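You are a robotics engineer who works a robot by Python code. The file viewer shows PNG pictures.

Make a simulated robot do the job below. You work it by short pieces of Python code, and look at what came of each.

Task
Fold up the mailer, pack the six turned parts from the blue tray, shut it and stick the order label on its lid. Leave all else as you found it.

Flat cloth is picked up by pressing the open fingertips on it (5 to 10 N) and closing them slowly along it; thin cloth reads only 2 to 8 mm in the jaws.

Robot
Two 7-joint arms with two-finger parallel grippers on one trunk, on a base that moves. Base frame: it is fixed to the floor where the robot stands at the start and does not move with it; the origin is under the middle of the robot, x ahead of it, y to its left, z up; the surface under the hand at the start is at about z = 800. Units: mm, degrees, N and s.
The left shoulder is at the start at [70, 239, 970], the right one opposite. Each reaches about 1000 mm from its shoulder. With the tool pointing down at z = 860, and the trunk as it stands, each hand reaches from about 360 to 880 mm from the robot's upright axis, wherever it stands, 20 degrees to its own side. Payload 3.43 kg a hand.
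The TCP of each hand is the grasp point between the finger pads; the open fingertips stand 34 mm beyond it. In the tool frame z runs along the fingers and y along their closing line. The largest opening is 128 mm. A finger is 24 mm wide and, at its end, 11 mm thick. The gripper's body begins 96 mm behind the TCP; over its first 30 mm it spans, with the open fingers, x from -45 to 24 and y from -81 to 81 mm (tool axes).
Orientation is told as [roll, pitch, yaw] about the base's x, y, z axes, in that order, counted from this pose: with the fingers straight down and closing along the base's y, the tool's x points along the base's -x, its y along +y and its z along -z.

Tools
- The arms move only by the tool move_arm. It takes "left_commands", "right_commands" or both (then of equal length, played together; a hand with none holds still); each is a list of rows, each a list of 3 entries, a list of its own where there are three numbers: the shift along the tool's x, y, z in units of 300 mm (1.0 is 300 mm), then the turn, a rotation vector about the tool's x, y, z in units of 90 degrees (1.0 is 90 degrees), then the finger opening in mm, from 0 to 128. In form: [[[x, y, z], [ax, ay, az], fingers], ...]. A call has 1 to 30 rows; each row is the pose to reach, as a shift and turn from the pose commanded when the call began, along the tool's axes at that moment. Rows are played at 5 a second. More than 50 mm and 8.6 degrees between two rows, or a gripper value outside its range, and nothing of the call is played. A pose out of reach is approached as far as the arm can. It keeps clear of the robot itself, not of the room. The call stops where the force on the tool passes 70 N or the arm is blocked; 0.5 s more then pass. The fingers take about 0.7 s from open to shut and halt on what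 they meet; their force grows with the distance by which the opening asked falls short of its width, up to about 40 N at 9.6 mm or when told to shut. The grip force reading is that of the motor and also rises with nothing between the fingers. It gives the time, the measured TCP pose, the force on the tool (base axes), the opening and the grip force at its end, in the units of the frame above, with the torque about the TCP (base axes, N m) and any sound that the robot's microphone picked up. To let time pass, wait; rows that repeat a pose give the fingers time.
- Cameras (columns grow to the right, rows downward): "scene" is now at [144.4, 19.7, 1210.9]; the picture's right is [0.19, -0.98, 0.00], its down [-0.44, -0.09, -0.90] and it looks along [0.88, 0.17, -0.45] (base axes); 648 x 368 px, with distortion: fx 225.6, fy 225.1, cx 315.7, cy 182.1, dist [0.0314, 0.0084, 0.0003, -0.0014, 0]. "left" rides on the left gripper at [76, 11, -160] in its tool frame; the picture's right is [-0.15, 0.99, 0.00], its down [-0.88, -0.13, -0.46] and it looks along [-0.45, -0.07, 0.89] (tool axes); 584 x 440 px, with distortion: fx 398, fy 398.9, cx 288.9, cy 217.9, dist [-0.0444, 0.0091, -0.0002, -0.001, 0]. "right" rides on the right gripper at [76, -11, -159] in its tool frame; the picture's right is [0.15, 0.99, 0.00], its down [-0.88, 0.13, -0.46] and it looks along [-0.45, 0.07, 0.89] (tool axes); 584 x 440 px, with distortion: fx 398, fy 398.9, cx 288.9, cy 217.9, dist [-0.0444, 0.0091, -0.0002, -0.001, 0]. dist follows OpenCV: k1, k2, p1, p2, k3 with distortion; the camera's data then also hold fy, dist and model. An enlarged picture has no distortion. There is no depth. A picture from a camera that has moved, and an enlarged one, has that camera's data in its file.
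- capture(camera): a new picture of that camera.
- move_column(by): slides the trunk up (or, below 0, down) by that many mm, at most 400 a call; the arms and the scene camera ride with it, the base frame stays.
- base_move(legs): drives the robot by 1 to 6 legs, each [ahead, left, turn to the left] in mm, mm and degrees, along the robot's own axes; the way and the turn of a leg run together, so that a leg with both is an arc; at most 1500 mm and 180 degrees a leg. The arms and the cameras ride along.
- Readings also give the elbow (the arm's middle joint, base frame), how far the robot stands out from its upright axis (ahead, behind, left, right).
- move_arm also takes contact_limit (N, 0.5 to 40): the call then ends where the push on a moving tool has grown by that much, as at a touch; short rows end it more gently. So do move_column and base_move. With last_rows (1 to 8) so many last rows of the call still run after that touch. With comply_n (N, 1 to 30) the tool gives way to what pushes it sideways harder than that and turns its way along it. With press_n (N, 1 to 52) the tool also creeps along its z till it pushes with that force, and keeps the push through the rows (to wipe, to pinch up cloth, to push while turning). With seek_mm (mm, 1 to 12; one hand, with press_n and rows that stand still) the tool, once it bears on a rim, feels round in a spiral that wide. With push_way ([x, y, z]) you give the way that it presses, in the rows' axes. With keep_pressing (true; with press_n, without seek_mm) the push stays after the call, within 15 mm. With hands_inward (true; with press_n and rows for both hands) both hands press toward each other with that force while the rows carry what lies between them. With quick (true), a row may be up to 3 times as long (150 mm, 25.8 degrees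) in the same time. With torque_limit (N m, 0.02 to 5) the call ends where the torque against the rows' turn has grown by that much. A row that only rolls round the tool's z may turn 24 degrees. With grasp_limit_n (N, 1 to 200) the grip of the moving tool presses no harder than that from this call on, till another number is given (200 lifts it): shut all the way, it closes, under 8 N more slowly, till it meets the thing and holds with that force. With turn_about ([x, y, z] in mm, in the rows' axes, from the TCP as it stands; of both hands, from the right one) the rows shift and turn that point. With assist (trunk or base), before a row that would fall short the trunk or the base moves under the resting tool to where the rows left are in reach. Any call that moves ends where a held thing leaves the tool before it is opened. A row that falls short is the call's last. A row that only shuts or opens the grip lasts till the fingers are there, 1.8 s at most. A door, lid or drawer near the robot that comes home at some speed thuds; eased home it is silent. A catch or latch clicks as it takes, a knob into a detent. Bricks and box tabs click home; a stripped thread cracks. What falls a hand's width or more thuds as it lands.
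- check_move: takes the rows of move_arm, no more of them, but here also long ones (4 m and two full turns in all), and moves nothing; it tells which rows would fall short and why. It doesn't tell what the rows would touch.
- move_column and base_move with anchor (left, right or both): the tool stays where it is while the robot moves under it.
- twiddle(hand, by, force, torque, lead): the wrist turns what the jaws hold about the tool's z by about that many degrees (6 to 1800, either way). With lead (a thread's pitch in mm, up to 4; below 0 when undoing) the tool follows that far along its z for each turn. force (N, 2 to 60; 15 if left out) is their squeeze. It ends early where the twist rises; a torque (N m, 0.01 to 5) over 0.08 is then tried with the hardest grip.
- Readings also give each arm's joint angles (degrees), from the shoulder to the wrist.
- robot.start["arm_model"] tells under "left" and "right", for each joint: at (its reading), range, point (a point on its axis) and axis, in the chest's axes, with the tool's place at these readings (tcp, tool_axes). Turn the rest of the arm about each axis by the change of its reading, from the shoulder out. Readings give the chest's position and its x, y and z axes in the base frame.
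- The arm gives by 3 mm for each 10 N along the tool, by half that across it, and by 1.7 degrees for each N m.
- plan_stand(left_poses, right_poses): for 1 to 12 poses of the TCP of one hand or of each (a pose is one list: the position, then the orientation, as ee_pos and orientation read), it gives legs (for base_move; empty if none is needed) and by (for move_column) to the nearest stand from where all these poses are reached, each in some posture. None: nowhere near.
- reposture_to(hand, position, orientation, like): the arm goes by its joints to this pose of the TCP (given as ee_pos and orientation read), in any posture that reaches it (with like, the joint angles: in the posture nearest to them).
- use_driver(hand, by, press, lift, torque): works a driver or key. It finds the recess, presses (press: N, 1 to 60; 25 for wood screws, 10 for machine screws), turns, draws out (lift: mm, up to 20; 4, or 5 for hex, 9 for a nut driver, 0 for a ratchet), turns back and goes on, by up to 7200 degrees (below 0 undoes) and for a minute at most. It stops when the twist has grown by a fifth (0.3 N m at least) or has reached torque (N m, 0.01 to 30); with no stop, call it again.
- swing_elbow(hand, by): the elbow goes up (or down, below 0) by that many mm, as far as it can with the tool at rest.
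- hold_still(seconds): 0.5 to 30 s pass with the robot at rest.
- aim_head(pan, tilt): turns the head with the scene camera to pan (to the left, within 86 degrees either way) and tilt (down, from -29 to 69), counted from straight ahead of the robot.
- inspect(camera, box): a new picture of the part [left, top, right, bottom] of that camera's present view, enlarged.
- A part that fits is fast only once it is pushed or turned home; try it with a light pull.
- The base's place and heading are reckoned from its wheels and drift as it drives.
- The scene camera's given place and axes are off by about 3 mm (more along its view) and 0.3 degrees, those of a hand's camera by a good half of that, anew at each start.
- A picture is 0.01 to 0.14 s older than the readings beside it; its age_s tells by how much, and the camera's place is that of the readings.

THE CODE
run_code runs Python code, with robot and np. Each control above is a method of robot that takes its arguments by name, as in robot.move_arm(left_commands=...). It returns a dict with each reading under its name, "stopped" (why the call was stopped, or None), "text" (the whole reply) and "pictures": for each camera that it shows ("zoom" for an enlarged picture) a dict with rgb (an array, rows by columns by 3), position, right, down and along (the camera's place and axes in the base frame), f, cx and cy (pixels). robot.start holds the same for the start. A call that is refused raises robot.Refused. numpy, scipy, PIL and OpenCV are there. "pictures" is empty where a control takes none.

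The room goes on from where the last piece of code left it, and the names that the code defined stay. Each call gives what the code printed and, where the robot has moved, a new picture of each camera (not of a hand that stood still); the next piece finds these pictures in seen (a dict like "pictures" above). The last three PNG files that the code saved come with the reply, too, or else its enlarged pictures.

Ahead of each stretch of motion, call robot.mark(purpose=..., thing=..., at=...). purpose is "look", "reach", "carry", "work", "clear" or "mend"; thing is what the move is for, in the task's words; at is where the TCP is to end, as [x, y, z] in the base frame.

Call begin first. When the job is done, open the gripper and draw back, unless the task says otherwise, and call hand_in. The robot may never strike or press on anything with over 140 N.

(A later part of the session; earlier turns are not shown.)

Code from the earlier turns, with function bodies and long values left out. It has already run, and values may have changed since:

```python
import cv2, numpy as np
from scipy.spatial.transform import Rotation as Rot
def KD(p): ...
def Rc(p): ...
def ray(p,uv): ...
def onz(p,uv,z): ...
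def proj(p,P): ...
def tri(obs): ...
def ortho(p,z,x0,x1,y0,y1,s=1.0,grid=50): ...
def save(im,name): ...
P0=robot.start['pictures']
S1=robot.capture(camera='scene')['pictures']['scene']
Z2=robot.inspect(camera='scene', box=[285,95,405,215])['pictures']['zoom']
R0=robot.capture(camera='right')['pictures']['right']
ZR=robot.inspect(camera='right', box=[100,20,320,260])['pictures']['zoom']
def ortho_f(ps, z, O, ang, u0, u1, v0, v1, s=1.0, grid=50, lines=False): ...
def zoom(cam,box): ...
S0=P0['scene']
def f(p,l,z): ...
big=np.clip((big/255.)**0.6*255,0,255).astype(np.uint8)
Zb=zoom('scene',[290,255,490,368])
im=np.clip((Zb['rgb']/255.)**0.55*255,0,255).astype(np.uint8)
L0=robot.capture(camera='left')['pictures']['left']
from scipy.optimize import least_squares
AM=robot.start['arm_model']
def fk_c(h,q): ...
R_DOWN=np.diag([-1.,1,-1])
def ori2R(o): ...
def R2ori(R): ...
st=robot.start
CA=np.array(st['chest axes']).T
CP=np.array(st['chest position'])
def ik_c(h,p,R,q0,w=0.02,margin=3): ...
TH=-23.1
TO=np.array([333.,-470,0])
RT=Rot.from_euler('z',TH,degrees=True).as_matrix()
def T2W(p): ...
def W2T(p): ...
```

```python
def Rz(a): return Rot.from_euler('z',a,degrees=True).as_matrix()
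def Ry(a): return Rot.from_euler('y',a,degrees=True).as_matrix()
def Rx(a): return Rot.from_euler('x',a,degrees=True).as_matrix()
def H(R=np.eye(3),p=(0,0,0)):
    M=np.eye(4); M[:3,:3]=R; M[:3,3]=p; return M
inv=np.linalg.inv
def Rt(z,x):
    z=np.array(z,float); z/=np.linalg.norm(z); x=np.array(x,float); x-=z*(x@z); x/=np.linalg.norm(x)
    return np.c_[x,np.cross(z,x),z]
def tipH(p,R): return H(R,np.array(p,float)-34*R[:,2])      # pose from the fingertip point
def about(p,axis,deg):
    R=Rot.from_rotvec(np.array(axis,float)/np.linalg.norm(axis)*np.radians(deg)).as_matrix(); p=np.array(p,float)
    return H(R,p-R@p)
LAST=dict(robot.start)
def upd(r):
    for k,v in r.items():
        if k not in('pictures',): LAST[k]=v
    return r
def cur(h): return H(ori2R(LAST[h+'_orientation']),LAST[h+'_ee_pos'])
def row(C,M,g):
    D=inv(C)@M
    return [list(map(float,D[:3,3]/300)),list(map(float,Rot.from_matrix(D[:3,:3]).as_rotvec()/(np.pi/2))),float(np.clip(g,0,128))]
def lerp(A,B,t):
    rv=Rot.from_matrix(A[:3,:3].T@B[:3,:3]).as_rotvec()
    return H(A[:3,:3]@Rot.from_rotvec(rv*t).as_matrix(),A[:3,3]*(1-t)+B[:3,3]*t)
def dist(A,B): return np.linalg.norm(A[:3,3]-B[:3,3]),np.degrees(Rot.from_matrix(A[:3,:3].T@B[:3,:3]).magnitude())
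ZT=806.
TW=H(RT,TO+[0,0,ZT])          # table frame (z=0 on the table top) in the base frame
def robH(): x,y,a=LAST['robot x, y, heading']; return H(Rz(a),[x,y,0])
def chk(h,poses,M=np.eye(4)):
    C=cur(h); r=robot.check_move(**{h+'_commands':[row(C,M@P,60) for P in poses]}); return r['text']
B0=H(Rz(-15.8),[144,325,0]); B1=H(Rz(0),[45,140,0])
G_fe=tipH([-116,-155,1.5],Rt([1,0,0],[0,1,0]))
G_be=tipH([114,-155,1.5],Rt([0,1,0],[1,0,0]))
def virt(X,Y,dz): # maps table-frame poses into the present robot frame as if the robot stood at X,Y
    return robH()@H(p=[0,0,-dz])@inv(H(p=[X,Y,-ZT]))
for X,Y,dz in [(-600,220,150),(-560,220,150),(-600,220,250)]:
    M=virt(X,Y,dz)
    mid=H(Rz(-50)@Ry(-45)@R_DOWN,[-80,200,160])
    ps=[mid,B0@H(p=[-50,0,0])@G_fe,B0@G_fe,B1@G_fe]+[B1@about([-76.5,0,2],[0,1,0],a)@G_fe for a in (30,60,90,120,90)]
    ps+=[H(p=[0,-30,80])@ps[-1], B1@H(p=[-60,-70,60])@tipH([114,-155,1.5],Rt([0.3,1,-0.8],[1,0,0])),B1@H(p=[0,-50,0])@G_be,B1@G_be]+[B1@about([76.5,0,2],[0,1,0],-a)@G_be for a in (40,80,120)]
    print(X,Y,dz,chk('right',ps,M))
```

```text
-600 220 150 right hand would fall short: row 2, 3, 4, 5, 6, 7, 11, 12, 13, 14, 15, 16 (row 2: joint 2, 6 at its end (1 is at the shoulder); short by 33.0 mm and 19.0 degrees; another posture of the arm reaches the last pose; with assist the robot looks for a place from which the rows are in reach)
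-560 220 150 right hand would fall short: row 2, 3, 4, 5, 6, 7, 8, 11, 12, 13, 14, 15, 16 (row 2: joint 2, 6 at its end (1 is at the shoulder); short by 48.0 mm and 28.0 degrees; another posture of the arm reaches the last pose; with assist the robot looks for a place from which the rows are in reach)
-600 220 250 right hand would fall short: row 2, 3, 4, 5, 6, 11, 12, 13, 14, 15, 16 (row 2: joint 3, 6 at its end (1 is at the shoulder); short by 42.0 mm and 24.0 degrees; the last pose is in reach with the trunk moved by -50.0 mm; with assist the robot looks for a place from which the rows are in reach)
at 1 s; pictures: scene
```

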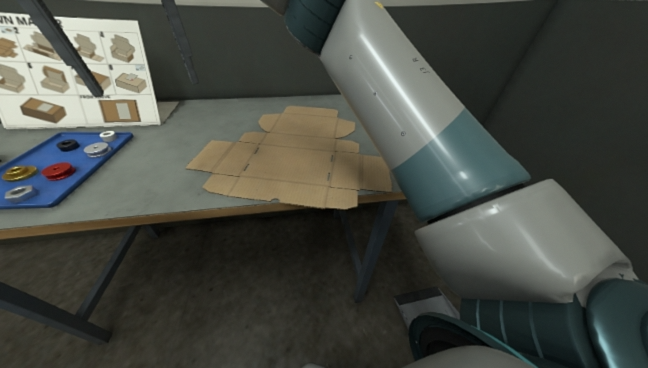

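```python
def _prep(h):
    m=AM[h]; A=np.array(m['axis'],float); A/=np.linalg.norm(A,axis=1)[:,None]
    K=np.array([[[0,-a[2],a[1]],[a[2],0,-a[0]],[-a[1],a[0],0]] for a in A])
    U,_,Vt=np.linalg.svd(np.array(m['tool_axes'],float).T)
    return dict(A=A,K=K,K2=K@K,P=np.array(m['point'],float),at=np.array(m['at']),lo=np.array(m['range'])[:,0],hi=np.array(m['range'])[:,1],tcp=np.array(m['tcp'],float),TA=U@Vt)
MD={h:_prep(h) for h in ('left','right')}
def fkb(h,Q):
    m=MD[h]; n=len(Q); R=np.tile(np.eye(3),(n,1,1)); t=np.zeros((n,3)); pts=np.zeros((n,7,3)); ax=np.zeros((n,7,3))
    th=np.radians(Q-m['at'])
    for i in range(7):
        pts[:,i]=R@m['P'][i]+t; ax[:,i]=R@m['A'][i]
        Ri=np.eye(3)+np.sin(th[:,i])[:,None,None]*m['K'][i]+(1-np.cos(th[:,i]))[:,None,None]*m['K2'][i]
        t=t+np.einsum('nij,nj->ni',R,m['P'][i]-Ri@m['P'][i]); R=R@Ri
    return R@m['tcp']+t,R@m['TA'],pts,ax
def ikb(h,M,Q,it=40):
    m=MD[h]; Q=Q.copy()
    for k in range(it):
        p,R,pts,ax=fkb(h,Q)
        e=np.c_[M[:3,3]-p,250*Rot.from_matrix(M[:3,:3]@R.transpose(0,2,1)).as_rotvec()]
        J=np.concatenate([np.cross(ax,p[:,None]-pts),250*ax],2).transpose(0,2,1)
        dq=np.einsum('nji,nj->ni',J,np.linalg.solve(J@J.transpose(0,2,1)+100*np.eye(6),e[...,None])[...,0])
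        s=np.maximum(1,np.abs(dq).max(1)/0.4)
        Q=np.clip(Q+np.degrees(dq/s[:,None]),m['lo'],m['hi'])
    p,R,pts,ax=fkb(h,Q)
    e=np.c_[M[:3,3]-p,250*Rot.from_matrix(M[:3,:3]@R.transpose(0,2,1)).as_rotvec()]
    return Q,np.linalg.norm(e,axis=1),pts
rng=np.random.default_rng(0)
def sols(h,M,n=120):
    m=MD[h]; Q=rng.uniform(m['lo'],m['hi'],(n,7)); Q,e,pts=ikb(h,M,Q,50); ok=e<2
    Q=Q[ok];pts=pts[ok]; mar=np.minimum(Q-m['lo'],m['hi']-Q).min(1)
    o=np.argsort(-mar); return Q[o],mar[o],pts[o]
def chestT(X,Y,dz,a=0): return H(Rz(a),[X,Y,0])@H(p=[4,3,969+dz-ZT])
import time; t0=time.time()
np.set_printoptions(precision=0,suppress=True,linewidth=200)
for X,Y,dz in [(-600,220,150),(-680,260,150),(-640,300,100)]:
  C=inv(chestT(X,Y,dz)); print('---',X,Y,dz)
  for flip in (0,180):
    F=H(Rz(flip))
    for n,P in [('fe0',B0@G_fe),('fe1',B1@G_fe),('fe60',B1@about([-76.5,0,2],[0,1,0],60)@G_fe),('fe120',B1@about([-76.5,0,2],[0,1,0],120)@G_fe),('be0',B1@G_be),('be120',B1@about([76.5,0,2],[0,1,0],-120)@G_be)]:
        Q,mar,pts=sols('right',C@P@F)
        print(flip,n,len(Q),[(Q[i],round(mar[i]),pts[i,3]) for i in range(min(1,len(Q)))])
print(time.time()-t0)
```

```text
--- -600 220 150
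0 fe0 33 [(array([ 19.,   5., -66., 109., 111.,  88., -21.]), 27, array([ 217., -249., -402.]))]
0 fe1 50 [(array([-23.,   2.,  -2., 135.,  -7., -22.,  97.]), 9, array([ -69., -255., -407.]))]
0 fe60 52 [(array([ -58.,  139.,   39.,  138., -130.,   58.,   18.]), 6, array([ 365., -506.,  158.]))]
0 fe120 42 [(array([  99.,   29., -115.,   74.,  123.,  -96.,  129.]), 19, array([ 452., -424.,   49.]))]
0 be0 0 []
0 be120 41 [(array([  60.,   38.,  -72.,   40.,  -14.,   89., -138.]), 26, array([ 381., -482., -167.]))]
180 fe0 41 [(array([ 14.,   3., -61., 109., -72., -82., -23.]), 26, array([ 185., -232., -413.]))]
180 fe1 56 [(array([-23.,  -0.,  -0., 135.,  -0., -22., -90.]), 9, array([ -69., -238., -407.]))]
180 fe60 56 [(array([  61.,   51.,  -64.,  138., -129.,   99.,  165.]), 6, array([ 330., -556., -127.]))]
180 fe120 29 [(array([ 105.,   26., -127.,   74.,  131.,  -91.,  -56.]), 20, array([ 454., -408.,   82.]))]
180 be0 0 []
180 be120 50 [(array([ 66.,  39., -90.,  40.,  -0.,  88.,  36.]), 27, array([ 390., -485., -143.]))]
--- -680 260 150
0 fe0 39 [(array([ 25.,   9., -62., 104., 120.,  83., -17.]), 32, array([ 264., -281., -379.]))]
0 fe1 58 [(array([-11.,  10.,  -1., 126.,  -8., -25., 106.]), 18, array([  17., -314., -420.]))]
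0 fe60 40 [(array([  66.,   54.,  -66.,  124., -127.,   88.,  -26.]), 20, array([ 326., -568., -102.]))]
0 fe120 38 [(array([  98.,   19., -127.,   44.,  -50.,  102.,  -72.]), 13, array([ 479., -353.,   39.]))]
0 be0 0 []
0 be120 0 []
180 fe0 36 [(array([ 28.,  11., -66., 104., -58., -86., -15.]), 29, array([ 280., -290., -370.]))]
180 fe1 61 [(array([-11.,   3.,   4., 126.,   8., -25., -93.]), 18, array([  17., -267., -426.]))]
180 fe60 46 [(array([  59.,   51.,  -57.,  124., -129.,   93.,  150.]), 20, array([ 323., -558., -135.]))]
180 fe120 33 [(array([  99.,   18., -131.,   44.,  -47.,  101.,  107.]), 14, array([ 480., -349.,   45.]))]
180 be0 0 []
180 be120 0 []
--- -640 300 100
0 fe0 28 [(array([ 11.,   4., -45., 118., 116.,  70., -35.]), 26, array([ 170., -249., -417.]))]
0 fe1 61 [(array([-15.,  18.,   3., 136.,  -3., -32., 110.]), 8, array([  -8., -371., -402.]))]
0 fe60 59 [(array([ -49.,  127.,   37.,  130., -116.,   53.,   -8.]), 14, array([ 288., -573.,  160.]))]
0 fe120 47 [(array([ 108.,   27., -132.,   60.,  -47.,   99.,  -69.]), 15, array([ 448., -413.,   99.]))]
0 be0 0 []
0 be120 0 []
180 fe0 35 [(array([ 15.,   8., -50., 118., -62., -77., -32.]), 26, array([ 200., -278., -406.]))]
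180 fe1 62 [(array([-15.,  15.,   5., 136.,   2., -32., -77.]), 8, array([  -8., -351., -408.]))]
180 fe60 65 [(array([-44., 132.,  29., 130.,  63., -47.,  -3.]), 14, array([ 292., -550.,  195.]))]
180 fe120 49 [(array([ 108.,   27., -133.,   60.,  -47.,   99.,  111.]), 14, array([ 448., -411.,  101.]))]
180 be0 0 []
180 be120 0 []
6.341365575790405
at 1 s; pictures: none, as the robot has not moved
```

```python
def dirB(h,t=0): # heading h (deg, left of +x), tilt t down
    return np.array([np.cos(np.radians(h))*np.cos(np.radians(t)),np.sin(np.radians(h))*np.cos(np.radians(t)),-np.sin(np.radians(t))])
FC=([-76.5,0,2],[0,1,0]); BC=([76.5,0,2],[0,-1,0])
def tests(X,Y,dz,hl=20,B1=H(Rz(-85),[125,300,0])):
    M=virt(X,Y,dz)
    G=tipH([-118,-155,1.5],Rt(dirB(hl),[0,-1,0]))
    ps=[B0@G@H(p=[0,40,-80]),B0@G]+[lerp(B0,B1,t)@G for t in (.25,.5,.75,1)]+[B1@about(*FC,a)@G for a in (30,60,90,120,90)]
    ps+=[B1@about([-76.5,-114,0],[0,0,1],a)@about(*FC,90)@G for a in (40,80,115)]
    print('L',chk('left',ps,M))
    G2=tipH([120,-152,1.5],Rt(dirB(130),[-1,0,0]))
    ps=[B1@G2@H(p=[0,0,-80]),B1@G2]+[B1@about(*BC,a)@G2 for a in (30,60,90,120,90)]
    print('R',chk('right',ps,M))
for X,Y,dz in [(-600,310,150),(-600,310,0),(-650,310,150),(-650,250,100),(-600,250,250)]:
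    print(X,Y,dz); tests(X,Y,dz)
```

```text
-600 310 150
L left hand would fall short: row 1, 2, 3, 4, 5, 6, 14 (row 1: joint 4 at its end (1 is at the shoulder); short by 485.0 mm and 89.0 degrees; another posture of the arm reaches the last pose; with assist the robot looks for a place from which the rows are in reach)
R every row is in reach
-600 310 0
L left hand would fall short: row 1, 2, 3, 4, 5, 6, 13, 14 (row 1: joint 4 at its end (1 is at the shoulder); short by 410.0 mm and 85.0 degrees; the last pose is in reach with the trunk moved by 100.0 mm; with assist the robot looks for a place from which the rows are in reach)
R every row is in reach
-650 310 150
L left hand would fall short: row 1, 2, 3, 4, 5, 14 (row 1: joint 4 at its end (1 is at the shoulder); short by 475.0 mm and 86.0 degrees; another posture of the arm reaches the last pose; with assist the robot looks for a place from which the rows are in reach)
R every row is in reach
-650 250 100
L left hand would fall short: row 1, 2, 3, 4, 5, 13, 14 (row 1: joint 4 at its end (1 is at the shoulder); short by 411.0 mm and 84.0 degrees; another posture of the arm reaches the last pose; with assist the robot looks for a place from which the rows are in reach)
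R every row is in reach
-600 250 250
L left hand would fall short: row 1, 2, 3, 4, 5 (row 1: joint 4 at its end (1 is at the shoulder); short by 506.0 mm and 90.0 degrees; another posture of the arm reaches the last pose; with assist the robot looks for a place from which the rows are in reach)
R right hand would fall short: row 4, 5, 6, 7 (row 4: joint 5 at its end (1 is at the shoulder); short by 4.0 mm and 3.0 degrees; another posture of the arm reaches the last pose; with assist the robot looks for a place from which the rows are in reach)
at 1 s; pictures: scene
```

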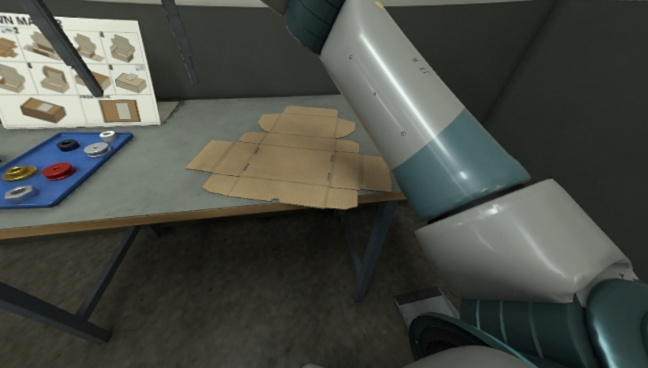

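```python
def wlerp(A,B,t,bulge=(0,0,0),L=236):
    M=lerp(A,B,t); wa=A[:3,3]-L*A[:3,2]; wb=B[:3,3]-L*B[:3,2]
    M[:3,3]=wa*(1-t)+wb*t+np.array(bulge)*4*t*(1-t)+L*M[:3,2]; return M
def track(h,q,poses,gain=0.15):
    m=MD[h]; out=[]; q=np.array(q,float)[None]; mid=(m['lo']+m['hi'])/2; half=(m['hi']-m['lo'])/2
    for M in poses:
        for k in range(4):
            x=(q-mid)/half
            p,R,pts,ax=fkb(h,q)
            J=np.concatenate([np.cross(ax,p[:,None]-pts),250*ax],2).transpose(0,2,1)[0]
            n=np.linalg.svd(J)[2][-1]
            g=-(x[0]**7/half*60)
            q=q+np.clip(n@g*12,-3,3)*n
            q,e,pts=ikb(h,M,q,6)
        out.append((q[0].copy(),e[0],pts[0,3]))
    return out
def testL(X,Y,dz,hl=20,B1=H(Rz(-85),[125,300,0]),show=False,flip=0):
    M=virt(X,Y,dz)
    G=tipH([-118,-155,1.5],Rt(dirB(hl),[0,-1,0]))@H(Rz(flip))
    A=inv(robH())@cur('left'); A=H(p=[X,Y,dz-ZT])@A
    pre=B0@G@H(p=[0,0,-50])
    ps=[wlerp(A,pre,t,(90,60,0)) for t in np.linspace(0,1,9)[1:]]+[B0@G]+[lerp(B0,B1,t)@G for t in (.25,.5,.75,1)]+[B1@about(*FC,a)@G for a in (30,60,90,120,90)]
    ps+=[B1@about([-76.5,-114,0],[0,0,1],a)@about(*FC,90)@G for a in (40,80,115)]
    print(X,Y,dz,hl,chk('left',ps,M))
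    if show:
        C=inv(chestT(X,Y,dz)); dn=[lerp(a,b,t) for a,b in zip([A]+ps[:-1],ps) for t in (1/3,2/3,1)]
        for i,(q,e,el) in enumerate(track('left',LAST['left_joint angles'],[C@P for P in dn])[2::3]): print(i+1,q,round(e),el,ps[i][:3,3])
testL(-620,300,200,show=True)
for a in [(-650,250,200),(-650,200,250),(-600,200,250),(-650,300,250)]:
    for hl in (5,20): testL(*a,hl=hl)
```

```text
-620 300 200 20 left hand would fall short: row 21 (row 21: the arm would meet the other arm; short by 3.0 mm and 4.0 degrees; another posture of the arm reaches the last pose; with assist the robot looks for a place from which the rows are in reach)
1 [ 128.   70. -103.  122.  111.  -91.   62.] 0 [208. 630. 105.] [-152.  658.  327.]
2 [ 118.   66. -103.  128.   95.  -71.   81.] 0 [250. 616.  90.] [-96. 585. 263.]
3 [ 106.   59. -103.  132.   68.  -60.  109.] 0 [306. 589.  62.] [-51. 514. 209.]
4 [ 90.  50. -99. 134.  37. -64. 137.] 0 [367. 545.  -3.] [-22. 447. 163.]
5 [ 71.  39. -92. 132.  11. -77. 151.] 0 [ 402.  481. -111.] [ -9. 383. 122.]
6 [ 53.  26. -85. 126. -14. -87. 154.] 0 [ 385.  400. -237.] [-16. 322.  83.]
7 [ 34.  14. -80. 115. -42. -87. 156.] 0 [ 313.  308. -344.] [-45. 262.  44.]
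8 [ 19.   0. -76.  98. -69. -84. 168.] 0 [ 215.  210. -401.] [-96. 202.   2.]
9 [ 18.  -1. -68.  94. -70. -75. 168.] 0 [ 213.  198. -401.] [-46. 205.   1.]
10 [ 13.  15. -64. 111. -63. -56. 164.] 0 [ 173.  318. -407.] [-77. 261.   1.]
11 [  8.  29. -54. 118. -52. -30. 164.] 0 [ 141.  423. -379.] [-89. 322.   1.]
12 [  8.  40. -44. 114. -34.  -1. 157.] 0 [ 139.  494. -336.] [-81. 382.   1.]
13 [ 22.  48. -52. 100. -18.  27. 154.] 0 [ 200.  540. -273.] [-54. 435.   1.]
14 [  82.   55. -118.  118.  -12.   -6.  163.] 0 [333. 571. -49.] [-53. 425.  38.]
15 [ 114.   29. -144.  124.   30.  -25.  145.] 0 [426. 429. 137.] [-51. 399.  65.]
16 [ 121.    5. -142.  116.   76.  -42.  117.] 0 [447. 258. 199.] [-48. 362.  75.]
17 [ 110.   -9. -132.   98.   93.  -77.   98.] 0 [468. 150. 126.] [-44. 326.  66.]
18 [ 107.   18. -123.  116.   72.  -63.  109.] 0 [469. 342. 107.] [-48. 362.  75.]
19 [ 101.    9. -115.  102.   82.  -80.  138.] 0 [489. 276.  71.] [-33. 329.  75.]
20 [  97.    3. -112.   81.   94.  -89.  161.] 0 [494. 229.  44.] [ -0. 314.  75.]
21 [ 101.   -3. -126.   63.  117.  -85.  172.] 18 [488. 188.  64.] [ 31. 320.  75.]
-650 250 200 5 left hand would fall short: row 15, 16, 17, 18, 19, 20, 21 (row 15: joint 3, 7 at its end (1 is at the shoulder); short by 17.0 mm and 14.0 degrees; another posture of the arm reaches the last pose; with assist the robot looks for a place from which the rows are in reach)
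-650 250 200 20 every row is in reach
-650 200 250 5 left hand would fall short: row 15, 16, 17, 18, 19, 20, 21 (row 15: joint 3, 7 at its end (1 is at the shoulder); short by 13.0 mm and 11.0 degrees; another posture of the arm reaches the last pose; with assist the robot looks for a place from which the rows are in reach)
-650 200 250 20 left hand would fall short: row 15 (row 15: joint 3, 7 at its end (1 is at the shoulder); short by 15.0 mm and 12.0 degrees; another posture of the arm reaches the last pose; with assist the robot looks for a place from which the rows are in reach)
-600 200 250 5 left hand would fall short: row 15, 16, 17, 18, 19, 20, 21 (row 15: joint 3, 7 at its end (1 is at the shoulder); short by 17.0 mm and 14.0 degrees; another posture of the arm reaches the last pose; with assist the robot looks for a place from which the rows are in reach)
-600 200 250 20 every row is in reach
-650 300 250 5 left hand would fall short: row 15, 16, 17, 18, 19, 20, 21 (row 15: joint 3, 7 at its end (1 is at the shoulder); short by 12.0 mm and 10.0 degrees; another posture of the arm reaches the last pose; with assist the robot looks for a place from which the rows are in reach)
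-650 300 250 20 left hand would fall short: row 9 (row 9: the arm would meet the robot's body; short by 25.0 mm and 0.0 degrees; another posture of the arm reaches the last pose; with assist the robot looks for a place from which the rows are in reach)
at 1 s; pictures: scene
```

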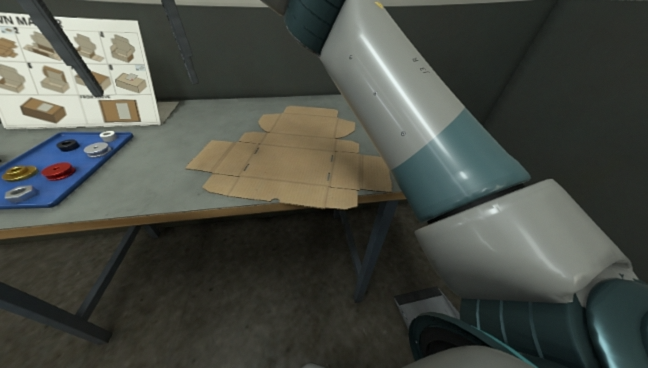

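```python
def virtcur(h,X,Y,dz): return H(p=[X,Y,dz-ZT])@inv(robH())@cur(h)
def testR(X,Y,dz,hl=55,B1=H(Rz(-85),[125,270,0]),show=False):
    M=virt(X,Y,dz)
    G=tipH([-122,-152,1.5],Rt(dirB(hl),[1,0,0]))
    A=virtcur('right',X,Y,dz)
    pre=B0@G@H(p=[0,0,-50])
    ps=[wlerp(A,pre,t,(40,-60,0)) for t in np.linspace(0,1,6)[1:]]+[B0@G]+[lerp(B0,B1,t)@G for t in (.33,.66,1)]+[B1@about(*FC,a)@G for a in (30,60,90,120,90)]
    G2=tipH([120,-152,1.5],Rt(dirB(128),[-1,0,0]))
    ps+=[B1@H(p=[60,50,0])@about(*FC,90)@G, B1@H(p=[100,-60,30])@about(*FC,90)@G]
    ps+=[B1@G2@H(p=[0,0,-60]),B1@G2]+[B1@about(*BC,a)@G2 for a in (30,60,90,120,90)]
    ps+=[B1@tipH([0,-285,40],Rt(dirB(90,25),[-1,0,0])),B1@tipH([0,-240,-15],Rt(dirB(90,15),[-1,0,0])),B1@tipH([0,-140,115],Rt(dirB(90,40),[-1,0,0])),B1@tipH([0,-90,85],Rt(dirB(90,75),[-1,0,0])),B1@tipH([0,-110,30],Rt(dirB(90,90),[-1,0,0]))]
    print(X,Y,dz,hl,chk('right',ps,M))
    if show:
        C=inv(chestT(X,Y,dz)); dn=[lerp(a,b,t) for a,b in zip([A]+ps[:-1],ps) for t in (1/3,2/3,1)]
        for i,(q,e,el) in enumerate(track('right',LAST['right_joint angles'],[C@P for P in dn])[2::3]): print(i+1,q,round(e),el,ps[i][:3,3])
testR(-640,400,150,show=True)
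for a in [(-640,400,50),(-640,400,250),(-680,400,150),(-600,400,150),(-640,330,150),(-640,470,150)]:
    for hl in (50,62): testR(*a,hl=hl)
```

```text
-640 400 150 55 right hand would fall short: row 4, 5, 6, 7, 8, 9, 10, 11, 12, 13, 14, 16, 17, 24, 25, 26 (row 4: joint 5, 7 at its end (1 is at the shoulder); short by 55.0 mm and 19.0 degrees; another posture of the arm reaches the last pose; with assist the robot looks for a place from which the rows are in reach)
1 [ 113.   27.  -93.   92.  -90.   93. -136.] 0 [ 432. -407.  154.] [ 42. 264. 298.]
2 [ 108.   42. -103.  110. -119.   73. -147.] 0 [ 391. -506.   98.] [ 81. 175. 214.]
3 [  98.   55. -110.  119. -157.   55. -151.] 0 [ 339. -572.   29.] [ 80. 135. 146.]
4 [  38.   61.  -55.  123. -164.   37. -172.] 130 [ 223. -603. -172.] [ 27. 135.  81.]
5 [  -2.   52.  -24.  115. -164.   -7. -172.] 303 [  87. -568. -278.] [-80. 159.   2.]
6 [   8.   49.  -33.  113. -164.   -1. -172.] 301 [ 135. -554. -286.] [-41. 190.   1.]
7 [  69.   46. -129.  144. -164.  102. -166.] 407 [ 354. -532. -133.] [-85. 255.   1.]
8 [  90.  -14. -147.  123. -157.  115. -100.] 120 [ 478. -120.  -26.] [-94. 327.   1.]
9 [  91.  -23. -147.   98. -125.  115. -102.] 32 [454. -57. -20.] [-66. 395.   1.]
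10 [  99.  -14. -136.  111. -129.  111.  -84.] 0 [ 474. -113.   42.] [-66. 387.  34.]
11 [ 104.    0. -130.  125. -138.  100.  -66.] 0 [ 487. -217.   85.] [-64. 363.  58.]
12 [ 102.   20. -126.  134. -155.   87.  -55.] 0 [ 473. -363.   66.] [-61. 331.  67.]
13 [  72.   46.  -96.  136. -164.   69.  -63.] 45 [ 372. -525. -104.] [-58. 299.  59.]
14 [  82.   28. -103.  134. -160.   97.  -77.] 0 [ 454. -416.  -64.] [-61. 331.  67.]
15 [  86.   37. -105.  129. -160.   82.  -81.] 0 [ 426. -474.  -36.] [ -6. 276.  67.]
16 [  87.   45. -107.  144. -161.   94.  -78.] 44 [ 389. -524.  -26.] [-112.  226.   97.]
17 [   3.   68.  -36.  108. -152.  -23.  -63.] 0 [ 102. -631. -176.] [-85.  73.   1.]
18 [  18.   64.  -48.  106. -145.  -19.  -69.] 0 [ 152. -615. -194.] [-41. 114.   1.]
19 [  26.   69.  -48.  120. -142.   12.  -88.] 0 [ 162. -633. -148.] [-42. 122.  34.]
20 [  35.   63.  -48.  131. -147.   50. -101.] 0 [ 209. -613. -161.] [-44. 146.  58.]
21 [  48.   50.  -59.  137. -158.   86. -114.] 0 [ 299. -552. -184.] [-46. 178.  66.]
22 [  75.   37.  -98.  134. -164.  109. -109.] 2 [ 415. -473.  -96.] [-49. 210.  58.]
23 [  74.   54.  -91.  137. -158.   79.  -95.] 0 [ 331. -571.  -76.] [-46. 178.  66.]
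24 [ 100.    8. -147.  144. -164.  115.   68.] 85 [ 492. -281.   48.] [-190.  242.   54.]
25 [  92.   -0. -147.  143. -164.  115.   75.] 101 [ 496. -223.   -7.] [-147.  246.   -6.]
26 [ 122.   29. -136.  136. -145.   66.   32.] 0 [ 406. -427.  187.] [-40. 256. 137.]
27 [ 120.   24. -130.  100.  -80.   54.  -27.] 0 [ 425. -394.  182.] [ 27. 261. 118.]
28 [ 108.   24. -121.   89.  -72.   67.  -38.] 0 [ 455. -390.  107.] [ 15. 260.  64.]
-640 400 50 50 right hand would fall short: row 4, 5, 6, 7, 8, 9, 10, 11, 16, 17, 24, 25, 26 (row 4: joint 5, 7 at its end (1 is at the shoulder); short by 29.0 mm and 12.0 degrees; another posture of the arm reaches the last pose; with assist the robot looks for a place from which the rows are in reach)
-640 400 50 62 right hand would fall short: row 4, 5, 6, 7, 8, 9, 10, 11, 12, 13, 16, 17, 24, 25, 26 (row 4: joint 5, 7 at its end (1 is at the shoulder); short by 25.0 mm and 10.0 degrees; another posture of the arm reaches the last pose; with assist the robot looks for a place from which the rows are in reach)
-640 400 250 50 right hand would fall short: row 4, 5, 6, 7, 8, 9, 10, 11, 12, 13, 14, 16, 17, 21, 22, 23, 24, 25, 26, 27, 28 (row 4: joint 5 at its end (1 is at the shoulder); short by 96.0 mm and 28.0 degrees; another posture of the arm reaches the last pose; with assist the robot looks for a place from which the rows are in reach)
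-640 400 250 62 right hand would fall short: row 4, 5, 6, 7, 8, 9, 10, 11, 12, 13, 14, 15, 16, 17, 21, 22, 23, 24, 25, 26, 27, 28 (row 4: joint 5, 7 at its end (1 is at the shoulder); short by 83.0 mm and 24.0 degrees; another posture of the arm reaches the last pose; with assist the robot looks for a place from which the rows are in reach)
-680 400 150 50 right hand would fall short: row 4, 5, 6, 7, 8, 9, 10, 11, 24, 25, 26 (row 4: joint 5, 7 at its end (1 is at the shoulder); short by 54.0 mm and 20.0 degrees; another posture of the arm reaches the last pose; with assist the robot looks for a place from which the rows are in reach)
-680 400 150 62 right hand would fall short: row 4, 5, 6, 7, 8, 9, 10, 11, 12, 13, 14, 15, 16, 17, 24, 25, 26 (row 4: joint 5, 7 at its end (1 is at the shoulder); short by 46.0 mm and 17.0 degrees; another posture of the arm reaches the last pose; with assist the robot looks for a place from which the rows are in reach)
-600 400 150 50 right hand would fall short: row 4, 5, 6, 7, 8, 9, 10, 11, 12, 16, 17, 24, 25, 26 (row 4: joint 5, 7 at its end (1 is at the shoulder); short by 63.0 mm and 21.0 degrees; another posture of the arm reaches the last pose; with assist the robot looks for a place from which the rows are in reach)
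-600 400 150 62 right hand would fall short: row 4, 5, 6, 7, 8, 9, 10, 11, 12, 13, 14, 15, 16, 17, 24, 25, 26 (row 4: joint 5, 7 at its end (1 is at the shoulder); short by 56.0 mm and 20.0 degrees; another posture of the arm reaches the last pose; with assist the robot looks for a place from which the rows are in reach)
-640 330 150 50 right hand would fall short: row 4, 5, 6, 7, 8, 9, 10, 11, 17, 24, 25, 26 (row 4: joint 5, 7 at its end (1 is at the shoulder); short by 62.0 mm and 21.0 degrees; another posture of the arm reaches the last pose; with assist the robot looks for a place from which the rows are in reach)
-640 330 150 62 right hand would fall short: row 4, 5, 6, 7, 8, 9, 10, 11, 12, 13, 14, 15, 16, 17, 24, 25, 26 (row 4: joint 5, 7 at its end (1 is at the shoulder); short by 55.0 mm and 19.0 degrees; another posture of the arm reaches the last pose; with assist the robot looks for a place from which the rows are in reach)
-640 470 150 50 right hand would fall short: row 4, 5, 6, 7, 8, 9, 10, 11, 12, 16, 17, 24, 25, 26 (row 4: joint 5, 7 at its end (1 is at the shoulder); short by 57.0 mm and 19.0 degrees; another posture of the arm reaches the last pose; with assist the robot looks for a place from which the rows are in reach)
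-640 470 150 62 right hand would fall short: row 4, 5, 6, 7, 8, 9, 10, 11, 12, 13, 14, 15, 16, 17, 24, 25, 26 (row 4: joint 5, 7 at its end (1 is at the shoulder); short by 50.0 mm and 17.0 degrees; another posture of the arm reaches the last pose; with assist the robot looks for a place from which the rows are in reach)
at 1 s; pictures: scene
```

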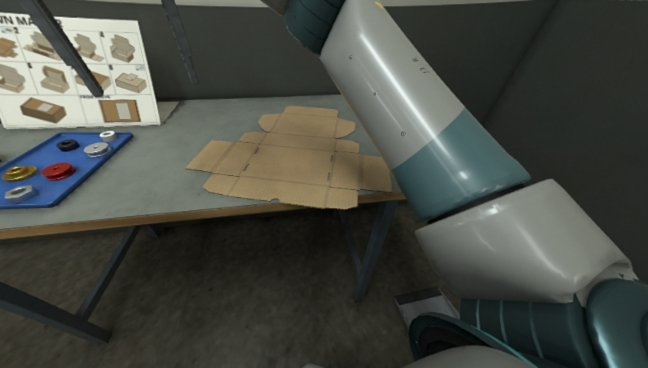

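```python
def trackb(h,Q,poses):
    m=MD[h]; mid=(m['lo']+m['hi'])/2; half=(m['hi']-m['lo'])/2; out=[]
    for M in poses:
        Qp=Q
        for k in range(2):
            x=(Q-mid)/half
            p,R,pts,ax=fkb(h,Q)
            J=np.concatenate([np.cross(ax,p[:,None]-pts),250*ax],2).transpose(0,2,1)
            n=np.linalg.svd(J)[2][:,-1]
            g=-(x**7/half*60)
            Q=Q+np.clip((n*g).sum(1)*20,-5,5)[:,None]*n
            Q,e,pts=ikb(h,M,Q,4)
        out.append((Q.copy(),e,pts,np.abs(Q-Qp).max(1)))
    return out
def seqR(hl,B1,cam):
    G=tipH([-122,-152,1.5],Rt(dirB(hl),[cam,0,0]))
    ps=[B0@G@H(p=[0,0,-50]),B0@G]+[lerp(B0,B1,t)@G for t in (.33,.66,1)]+[B1@about(*FC,a)@G for a in (30,60,90,120,90)]
    G2=tipH([120,-152,1.5],Rt(dirB(128),[-1,0,0]))
    ps+=[B1@H(p=[60,50,0])@about(*FC,90)@G, B1@H(p=[100,-60,30])@about(*FC,90)@G]
    ps+=[lerp(ps[-1],B1@G2@H(p=[0,0,-60]),.5),B1@G2@H(p=[0,0,-60]),B1@G2]+[B1@about(*BC,a)@G2 for a in (30,60,90,120,90)]
    ps+=[B1@tipH([90,-240,20],Rt(dirB(130,25),[-1,0,0])),B1@tipH([50,-240,-15],Rt(dirB(135,12),[-1,0,0])),B1@tipH([20,-140,115],Rt(dirB(125,40),[-1,0,0])),B1@tipH([0,-90,85],Rt(dirB(90,75),[-1,0,0])),B1@tipH([0,-110,30],Rt(dirB(90,90),[-1,0,0]))]
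    return ps
def evalseq(h,ps,X,Y,dz,show=False,a=0):
    C=inv(chestT(X,Y,dz,a)); Q,mar,pts=sols(h,C@ps[0],60)
    if len(Q)==0: return None
    dn=[C@lerp(a,b,t) for a,b in zip([ps[0]]+ps[:-1],ps) for t in (1/3,2/3,1)]
    o=trackb(h,Q,dn); m=MD[h]
    mg=np.min([np.minimum(q-m['lo'],m['hi']-q).min(1)-e for q,e,p,d in o],0)
    b=np.argmax(mg); rad=min(min(np.hypot(*p[b,5,:2]),np.hypot(*p[b,3,:2])) for q,e,p,d in o)
    if show:
        for i,(q,e,p,d) in enumerate(o[2::3]): print(i+1,q[b],round(e[b]),'el',p[b,3],'wr',p[b,5],ps[i][:3,3])
    return round(mg[b]),round(rad),round(max(d[b] for q,e,p,d in o))
t0=time.time()
for X,Y,dz in [(-640,400,150),(-700,400,150),(-700,400,250),(-660,450,250),(-700,470,100)]:
    print(X,Y,dz,[evalseq('right',seqR(55,H(Rz(-85),[125,270,0]),cam),X,Y,dz) for cam in (1,-1)])
print(time.time()-t0)
```

```text
-640 400 150 [(-40, 62, 25), (-50, 77, 31)]
-700 400 150 [(-6, 318, 24), (-36, 371, 62)]
-700 400 250 [(6, 345, 34), (-64, 371, 49)]
-660 450 250 [(5, 334, 32), (-90, 342, 44)]
-700 470 100 [(1, 326, 47), (-10, 105, 36)]
17.789714813232422
at 1 s; pictures: none, as the robot has not moved
```

```python
print(evalseq('right',seqR(55,H(Rz(-85),[125,270,0]),1),-700,400,250,True))
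def seqL(hl,B1,cam):
    G=tipH([-120,-153,1.5],Rt(dirB(hl),[0,cam,0]))
    ps=[B0@G@H(p=[0,0,-50]),B0@G]+[lerp(B0,B1,t)@G for t in (.33,.66,1)]+[B1@about(*FC,a)@G for a in (30,60,90,120,90)]
    ps+=[B1@about([-76.5,-114,0],[0,0,1],a)@about(*FC,90)@G for a in (30,60)]
    return ps
for X,Y,dz in [(-640,250,200),(-680,280,250),(-680,200,250),(-700,300,150)]:
    B=H(Rz(-85),[125,270,0])
    print(X,Y,dz,[evalseq('left',seqL(hl,B,1),X,Y,dz) for hl in (30,45)],evalseq('right',seqR(55,B,1)[13:],X,Y,dz))
```

```text
1 [  60.   53. -119.   94.  -94.  -51.   72.] 0 el [ 303. -566. -152.] wr [ 433. -393. -411.] [-80. 159.   1.]
2 [  58.   49. -112.   90.  -93.  -46.   72.] 0 el [ 321. -543. -169.] wr [ 472. -362. -411.] [-41. 190.   1.]
3 [ 44.  41. -99. 105. -60. -64.  27.] 0 el [ 300. -500. -251.] wr [ 384. -215. -411.] [-85. 255.   1.]
4 [ 35.  22. -89. 100. -54. -89.   9.] 0 el [ 305. -372. -332.] wr [ 367.  -49. -411.] [-94. 327.   1.]
5 [  32.   -1.  -77.   75.  -58. -101.    5.] 0 el [ 303. -200. -356.] wr [ 425.  110. -411.] [-66. 395.   1.]
6 [ 27.  -0. -61.  93. -50. -96.  10.] 0 el [ 275. -211. -374.] wr [ 427.   84. -311.] [-66. 387.  34.]
7 [ 22.   1. -46. 109. -34. -89.  17.] 0 el [ 247. -227. -389.] wr [ 434.   11. -238.] [-64. 363.  58.]
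8 [ 17.   4. -31. 118. -12. -81.  26.] 0 el [ 219. -257. -401.] wr [ 443.  -89. -211.] [-61. 331.  67.]
9 [ 11.   9. -17. 118.  15. -66.  35.] 0 el [ 182. -298. -410.] wr [ 451. -189. -237.] [-58. 299.  59.]
10 [ 18.   6. -33. 118. -11. -81.  28.] 0 el [ 226. -270. -397.] wr [ 443.  -89. -211.] [-61. 331.  67.]
11 [ 23.  12. -28. 112.  -2. -76.  27.] 0 el [ 256. -311. -379.] wr [ 498. -144. -211.] [ -6. 276.  67.]
12 [ 13.  19. -25. 133.   0. -86.  28.] 0 el [ 191. -367. -391.] wr [ 391. -194. -181.] [-112.  226.   97.]
13 [  1.  29.  -3. 118.  51. -51.  31.] 0 el [ 106. -444. -377.] wr [ 417. -370. -266.] [-98. 150.  49.]
14 [  1.  27.   6.  86. 116. -50.  -0.] 0 el [ 106. -436. -381.] wr [ 439. -491. -412.] [-85.  73.   1.]
15 [  7.  23.   2.  82. 112. -48.   1.] 0 el [ 148. -410. -387.] wr [ 483. -450. -412.] [-41. 114.   1.]
16 [  8.  37. -11. 100.  78. -36.  23.] 0 el [ 151. -491. -339.] wr [ 480. -422. -307.] [-42. 122.  34.]
17 [ 15.  37. -19. 114.  38. -53.  41.] 0 el [ 185. -492. -328.] wr [ 473. -346. -230.] [-44. 146.  58.]
18 [ 23.  32. -32. 120.  11. -76.  38.] 0 el [ 236. -455. -331.] wr [ 464. -242. -201.] [-46. 178.  66.]
19 [ 29.  26. -49. 117. -14. -92.  28.] 0 el [ 279. -405. -335.] wr [ 455. -137. -229.] [-49. 210.  58.]
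20 [ 23.  32. -32. 120.  11. -76.  38.] 0 el [ 236. -454. -332.] wr [ 464. -242. -201.] [-46. 178.  66.]
21 [ -1.  28.   5. 113.  70. -59.  68.] 0 el [  94. -442. -379.] wr [ 417. -417. -279.] [-128.  138.   34.]
22 [ -3.  22.   3. 102.  89. -53.  34.] 0 el [  79. -403. -397.] wr [ 416. -406. -372.] [-131.  174.   -8.]
23 [ 28.  24. -13. 114.  47. -83. 106.] 0 el [ 282. -408. -332.] wr [ 525. -298. -125.] [-33. 221. 137.]
24 [  54.   14.  -37.   86.   35. -109.  122.] 0 el [ 422. -327. -225.] wr [ 662. -147.  -67.] [ 27. 261. 118.]
25 [  58.   14.  -45.   71.   47. -109.  122.] 0 el [ 438. -320. -201.] wr [ 711. -143. -113.] [ 15. 260.  64.]
(6, 335, 32)
-640 250 200 [(1, 287, 39), (7, 242, 34)] (1, 395, 22)
-680 280 250 [(4, 216, 35), (6, 276, 29)] (10, 436, 23)
-680 200 250 [(11, 224, 36), (6, 332, 35)] (10, 439, 22)
-700 300 150 [(6, 356, 38), (5, 308, 19)] (11, 457, 22)
at 1 s; pictures: none, as the robot has not moved
```

```python
np.set_printoptions(precision=1,suppress=True,linewidth=200)
def onplane(p,uv,P,n):
    v=ray(p,uv); o=np.array(p['position'],float); return o+v*((np.array(P)-o)@n)/(v@n)
def orthoP(p,M,a0,a1,b0,b1,s=3,grid=10):
    # picture of the plane z=0 of frame M: x to the right, y up
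    As=a0+np.arange(int((a1-a0)*s))/s; Bs=b1-np.arange(int((b1-b0)*s))/s
    Bm,Am=np.meshgrid(Bs,As,indexing='ij')
    P=M[:3,3]+Am.reshape(-1,1)*M[:3,0]+Bm.reshape(-1,1)*M[:3,1]
    im=np.zeros(Am.shape+(3,),np.uint8)
    for q in (p if isinstance(p,list) else [p]):
        uv=np.nan_to_num(proj(q,P),nan=-10).astype(np.float32).reshape(Am.shape+(2,))
        h,w=q['rgb'].shape[:2]; m=(uv[...,0]>1)&(uv[...,0]<w-2)&(uv[...,1]>1)&(uv[...,1]<h-2)
        im[m]=cv2.remap(np.ascontiguousarray(q['rgb']),uv[...,0],uv[...,1],cv2.INTER_CUBIC)[m]
    im=np.clip((im/255.)**0.7*255,0,255).astype(np.uint8)
    for x in range(int(np.ceil(b0/grid))*grid,int(b1),grid):
        r=int((b1-x)*s); cv2.line(im,(0,r),(8,r),(255,255,0),1); cv2.putText(im,str(x),(10,r+4),0,0.35,(255,255,0),1)
    for y in range(int(np.ceil(a0/grid))*grid,int(a1),grid):
        c=int((y-a0)*s); cv2.line(im,(c,0),(c,8),(255,255,0),1); cv2.putText(im,str(y),(c-12,20),0,0.35,(255,255,0),1)
    return im
C=cur('right'); M=C@H(np.c_[[0,1,0],[0,0,1],[1,0,0]],[12,0,0])
save(orthoP(R0,M,-110,110,-100,50,4),'finger.png')
C=cur('right'); M=C@H(np.c_[[0,-1,0],[0,0,-1],[1,0,0]],[12,0,0])
save(orthoP(S0,M,-130,130,-50,300,2.5,20),'hand.png')
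```

```text
at 1 s; pictures: finger.png, hand.png
```

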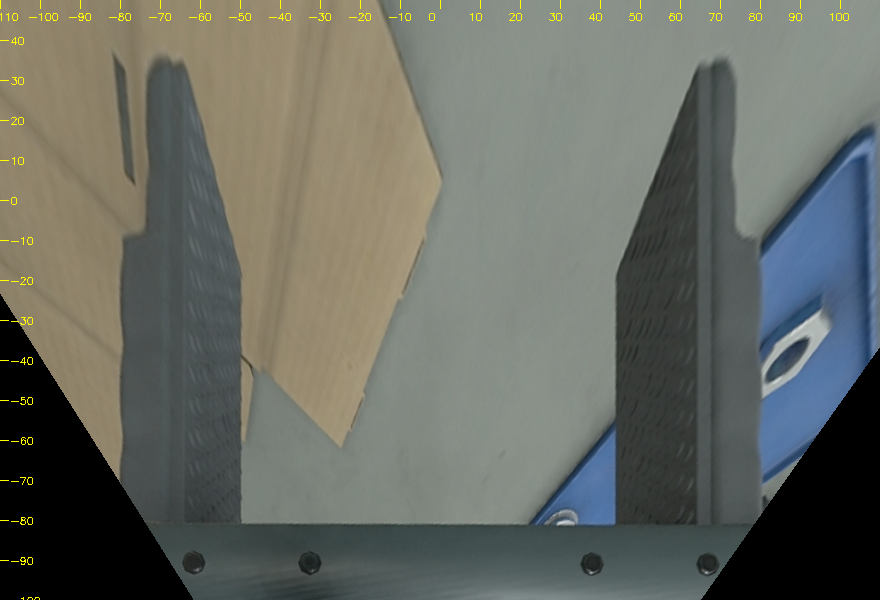

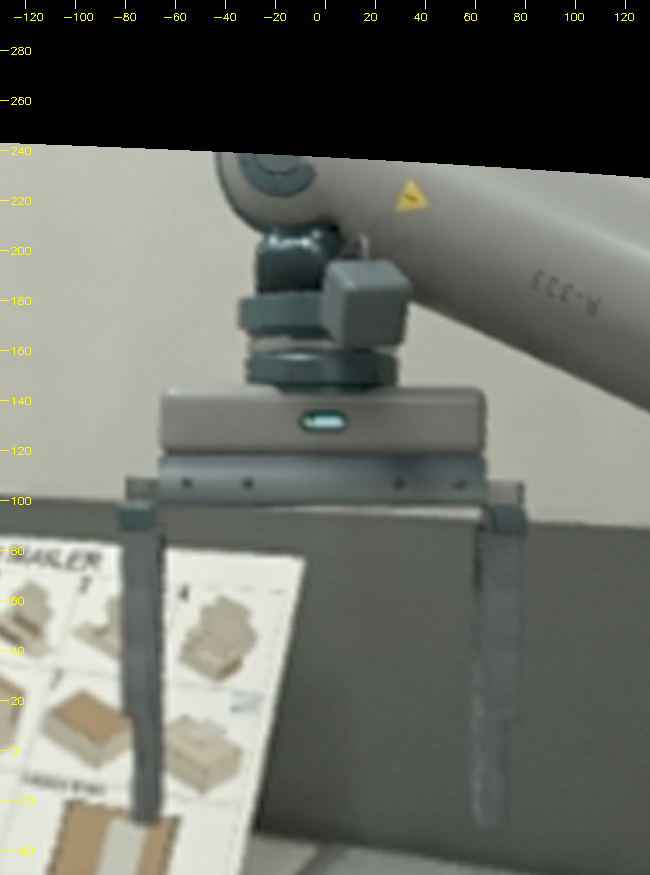

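```python
def mir(pl): return [(x,-y) for x,y in pl]
PAN={'base':(None,None,None,[(-76.5,-117),(76.5,-117),(76.5,117),(-76.5,117)]),
 'f':('base',[-76.5,0,1.5],[0,1,0],[(-76.5,-114.5),(-148,-114.5),(-148,114.5),(-76.5,114.5)]),
 'b':('base',[76.5,0,1.5],[0,-1,0],[(76.5,-114.5),(149,-114.5),(149,114.5),(76.5,114.5)]),
 'lid':('b',[149,0,1.5],[0,-1,0],[(149,-106.5),(298,-106.5),(298,106.5),(149,106.5)]),
 'tuck':('lid',[298,0,1.5],[0,-1,0],[(298,-102),(345,-102),(359,-96),(365,-82),(365,82),(359,96),(345,102),(298,102)])}
for s,sg in (('L',1),('R',-1)):
    m=(lambda p:p) if sg>0 else mir; ax=[sg,0,0]
    PAN['ef'+s]=('f',[0,114.5*sg,1.5],ax,m([(-79,114.5),(-79,183),(-82,186),(-130,186),(-144,160),(-146.5,114.5)]))
    PAN['eb'+s]=('b',[0,114.5*sg,1.5],ax,m([(79,114.5),(79,183),(82,186),(131,186),(144,161),(146.5,114.5)]))
    PAN['o'+s]=('base',[0,117*sg,1.5],ax,m([(-77.5,117),(-77.5,190),(77.5,190),(77.5,117)]))
    PAN['s'+s]=('o'+s,[0,190*sg,1.5],ax,m([(-73.5,190),(-73.5,198),(73.5,198),(73.5,190)]))
    PAN['i'+s]=('s'+s,[0,198*sg,1.5],ax,m([(-73.5,198),(-70.5,267.5),(70.5,267.5),(73.5,198)]))
    PAN['d'+s]=('lid',[0,106.5*sg,1.5],ax,m([(151,106.5),(155,124),(168,141),(188,156),(213,170),(269,170),(291,106.5)]))
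def panH(A):
    Hs={}
    for n,(par,p,ax,pl) in PAN.items(): Hs[n]=np.eye(4) if par is None else Hs[par]@about(p,ax,A.get(n,0))
    return Hs
def tf(M,P): return np.atleast_2d(np.array(P,float))@M[:3,:3].T+M[:3,3]
from matplotlib.path import Path as _P
```

```text
Traceback (most recent call last):
  File "code19", line 21, in <module>
    from matplotlib.path import Path as _P
ModuleNotFoundError: No module named 'matplotlib'
at 1 s; pictures: none, as the robot has not moved
```

```python
def _samp(pl,d=5):
    pl=np.array(pl,float); pts=[]
    for a,b in zip(pl,np.roll(pl,-1,0)):
        n=max(2,int(np.linalg.norm(b-a)/2.5)); pts+=[a+(b-a)*t for t in np.linspace(0,1,n,endpoint=False)]
    for x in np.arange(pl[:,0].min(),pl[:,0].max(),d):
        for y in np.arange(pl[:,1].min(),pl[:,1].max(),d):
            if cv2.pointPolygonTest(pl.astype(np.float32),(float(x),float(y)),False)>0: pts.append(np.array([x,y]))
    return np.c_[np.array(pts),np.full(len(pts),1.5)]
SMP={n:_samp(v[3]) for n,v in PAN.items()}
def handboxes(h,g):
    s=11 if h=='left' else -11; a=g/2
    return {'tip+':([-12,a,-9],[12,a+11,34]),'tip-':([-12,-a-11,-9],[12,-a,34]),'fin+':([-12,a,-100],[12,a+17,-9]),'fin-':([-12,-a-17,-100],[12,-a,-9]),
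     'body':([-45,-max(66,a+17),-145],[24,max(66,a+17),-96]),'wrist':([-36,-36,-275],[36,36,-145]),'cam':([30,s-22,-200],[102,s+22,-150])}
def sdbox(P,lo,hi):
    c=(np.array(lo)+hi)/2; e=(np.array(hi)-lo)/2; q=np.abs(P-c)-e
    return np.linalg.norm(np.maximum(q,0),axis=1)+np.minimum(q.max(1),0)
def clear(h,M,g,A,lim=12,skip=()):
    # M: TCP pose in the box frame. gives (panel, part, gap) under lim
    Hs=panH(A); Mi=inv(M); out=[]
    for n in PAN:
        if n in skip: continue
        P=tf(Mi@Hs[n],SMP[n]); best=min((sdbox(P,*b).min()-1.5,k) for k,b in handboxes(h,g).items())
        if best[0]<lim: out.append((n,best[1],round(float(best[0]),1)))
    return out
def handpts(h,g):
    o=[]
    for k,(lo,hi) in handboxes(h,g).items():
        ax=[np.linspace(a,b,max(2,int((b-a)/12)+1)) for a,b in zip(lo,hi)]
        o.append(np.stack(np.meshgrid(*ax),-1).reshape(-1,3))
    return np.concatenate(o)
def hh(ML,gL,MR,gR):
    P=tf(inv(MR)@ML,handpts('left',gL)); return round(min(sdbox(P,*b).min() for b in handboxes('right',gR).values()))
def tabclear(h,MT,g): return round(float(sdbox(tf(MT,handpts(h,g)),[0,0,-30],[620,1220,0]).min()),1)
def overlay(p,BW,A,sc=1,col=(0,255,0),z=3,only=None,gam=0.75):
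    im=cv2.resize(p['rgb'],None,fx=sc,fy=sc,interpolation=cv2.INTER_CUBIC); im=np.clip((im/255.)**gam*255,0,255).astype(np.uint8); Hs=panH(A)
    for n,v in PAN.items():
        if only and n not in only: continue
        pl=np.array(v[3],float); pts=np.concatenate([np.linspace(a,b,8,endpoint=False) for a,b in zip(pl,np.roll(pl,-1,0))])
        uv=(proj(p,tf(BW@Hs[n],np.c_[pts,np.full(len(pts),z)]))+.5)*sc-.5
        if np.isfinite(uv).all() and np.abs(uv).max()<8000: cv2.polylines(im,[np.round(uv*8).astype(np.int32)],True,col,1,cv2.LINE_AA,3)
    return im
B0=inv(TW)@H(Rz(-38.9),[592.8,-228.3,806]); print(B0[:3,3])
save(overlay(Z2,TW@B0,{},1.6),'ov1.png'); save(overlay(ZR,TW@B0,{},1.5),'ov2.png')
# left hold-down candidates
B1=H(Rz(-80),[115,270,0])
Rl=Rt(dirB(25,52),[-1,0,-0.0]); 
for tip in ([25,30,3],[30,45,3],[30,20,3]):
  for hd,tl in ((0,55),(25,50),(35,45)):
    ML=tipH(tip,Rt(dirB(hd,tl),[0,0,-1])); ML[2,3]+=12*np.cos(np.radians(tl))
    print(tip,hd,tl,clear('left',ML,0,{'f':120},20,['base']),clear('left',ML,0,{'f':90,'b':118},20,['base']),clear('left',ML,0,{'f':90,'b':90,'efR':115,'ebR':115,'oR':90,'sR':90},20,['base']))
```

```text
[144.1 324.3   0. ]
[25, 30, 3] 0 55 [('f', 'fin+', 9.7)] [('lid', 'body', 11.3), ('tuck', 'body', 18.4), ('dL', 'body', 15.0)] []
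[25, 30, 3] 25 50 [('f', 'fin+', 1.9)] [('lid', 'body', -3.8), ('tuck', 'body', 18.8)] [('iR', 'body', 18.9)]
[25, 30, 3] 35 45 [('f', 'fin+', -1.5)] [('f', 'body', 12.0), ('lid', 'body', -5.3)] [('f', 'body', 12.0), ('efR', 'body', 19.9), ('iR', 'fin-', 7.0)]
[30, 45, 3] 0 55 [('f', 'fin+', 13.7)] [('lid', 'body', 6.8), ('tuck', 'body', 15.4), ('dL', 'body', 6.8)] []
[30, 45, 3] 25 50 [('f', 'fin+', 5.9)] [('lid', 'body', -6.9), ('tuck', 'body', 18.8)] [('iR', 'body', 18.9)]
[30, 45, 3] 35 45 [('f', 'fin+', 2.1)] [('f', 'body', 11.9), ('b', 'tip-', 19.3), ('lid', 'body', -8.2)] [('f', 'body', 11.9), ('iR', 'body', 10.4)]
[30, 20, 3] 0 55 [('f', 'fin+', 13.7)] [('lid', 'body', 6.9), ('tuck', 'body', 15.4)] []
[30, 20, 3] 25 50 [('f', 'fin+', 5.9)] [('lid', 'body', -6.9), ('tuck', 'body', 18.8)] [('iR', 'fin-', 12.5)]
[30, 20, 3] 35 45 [('f', 'fin+', 2.1)] [('f', 'body', 12.0), ('b', 'tip-', 19.3), ('lid', 'body', -8.2), ('dR', 'body', 13.6)] [('f', 'body', 12.0), ('efR', 'body', 19.0), ('sR', 'body', 15.8), ('iR', 'fin-', -1.4)]
at 1 s; pictures: ov1.png, ov2.png
```

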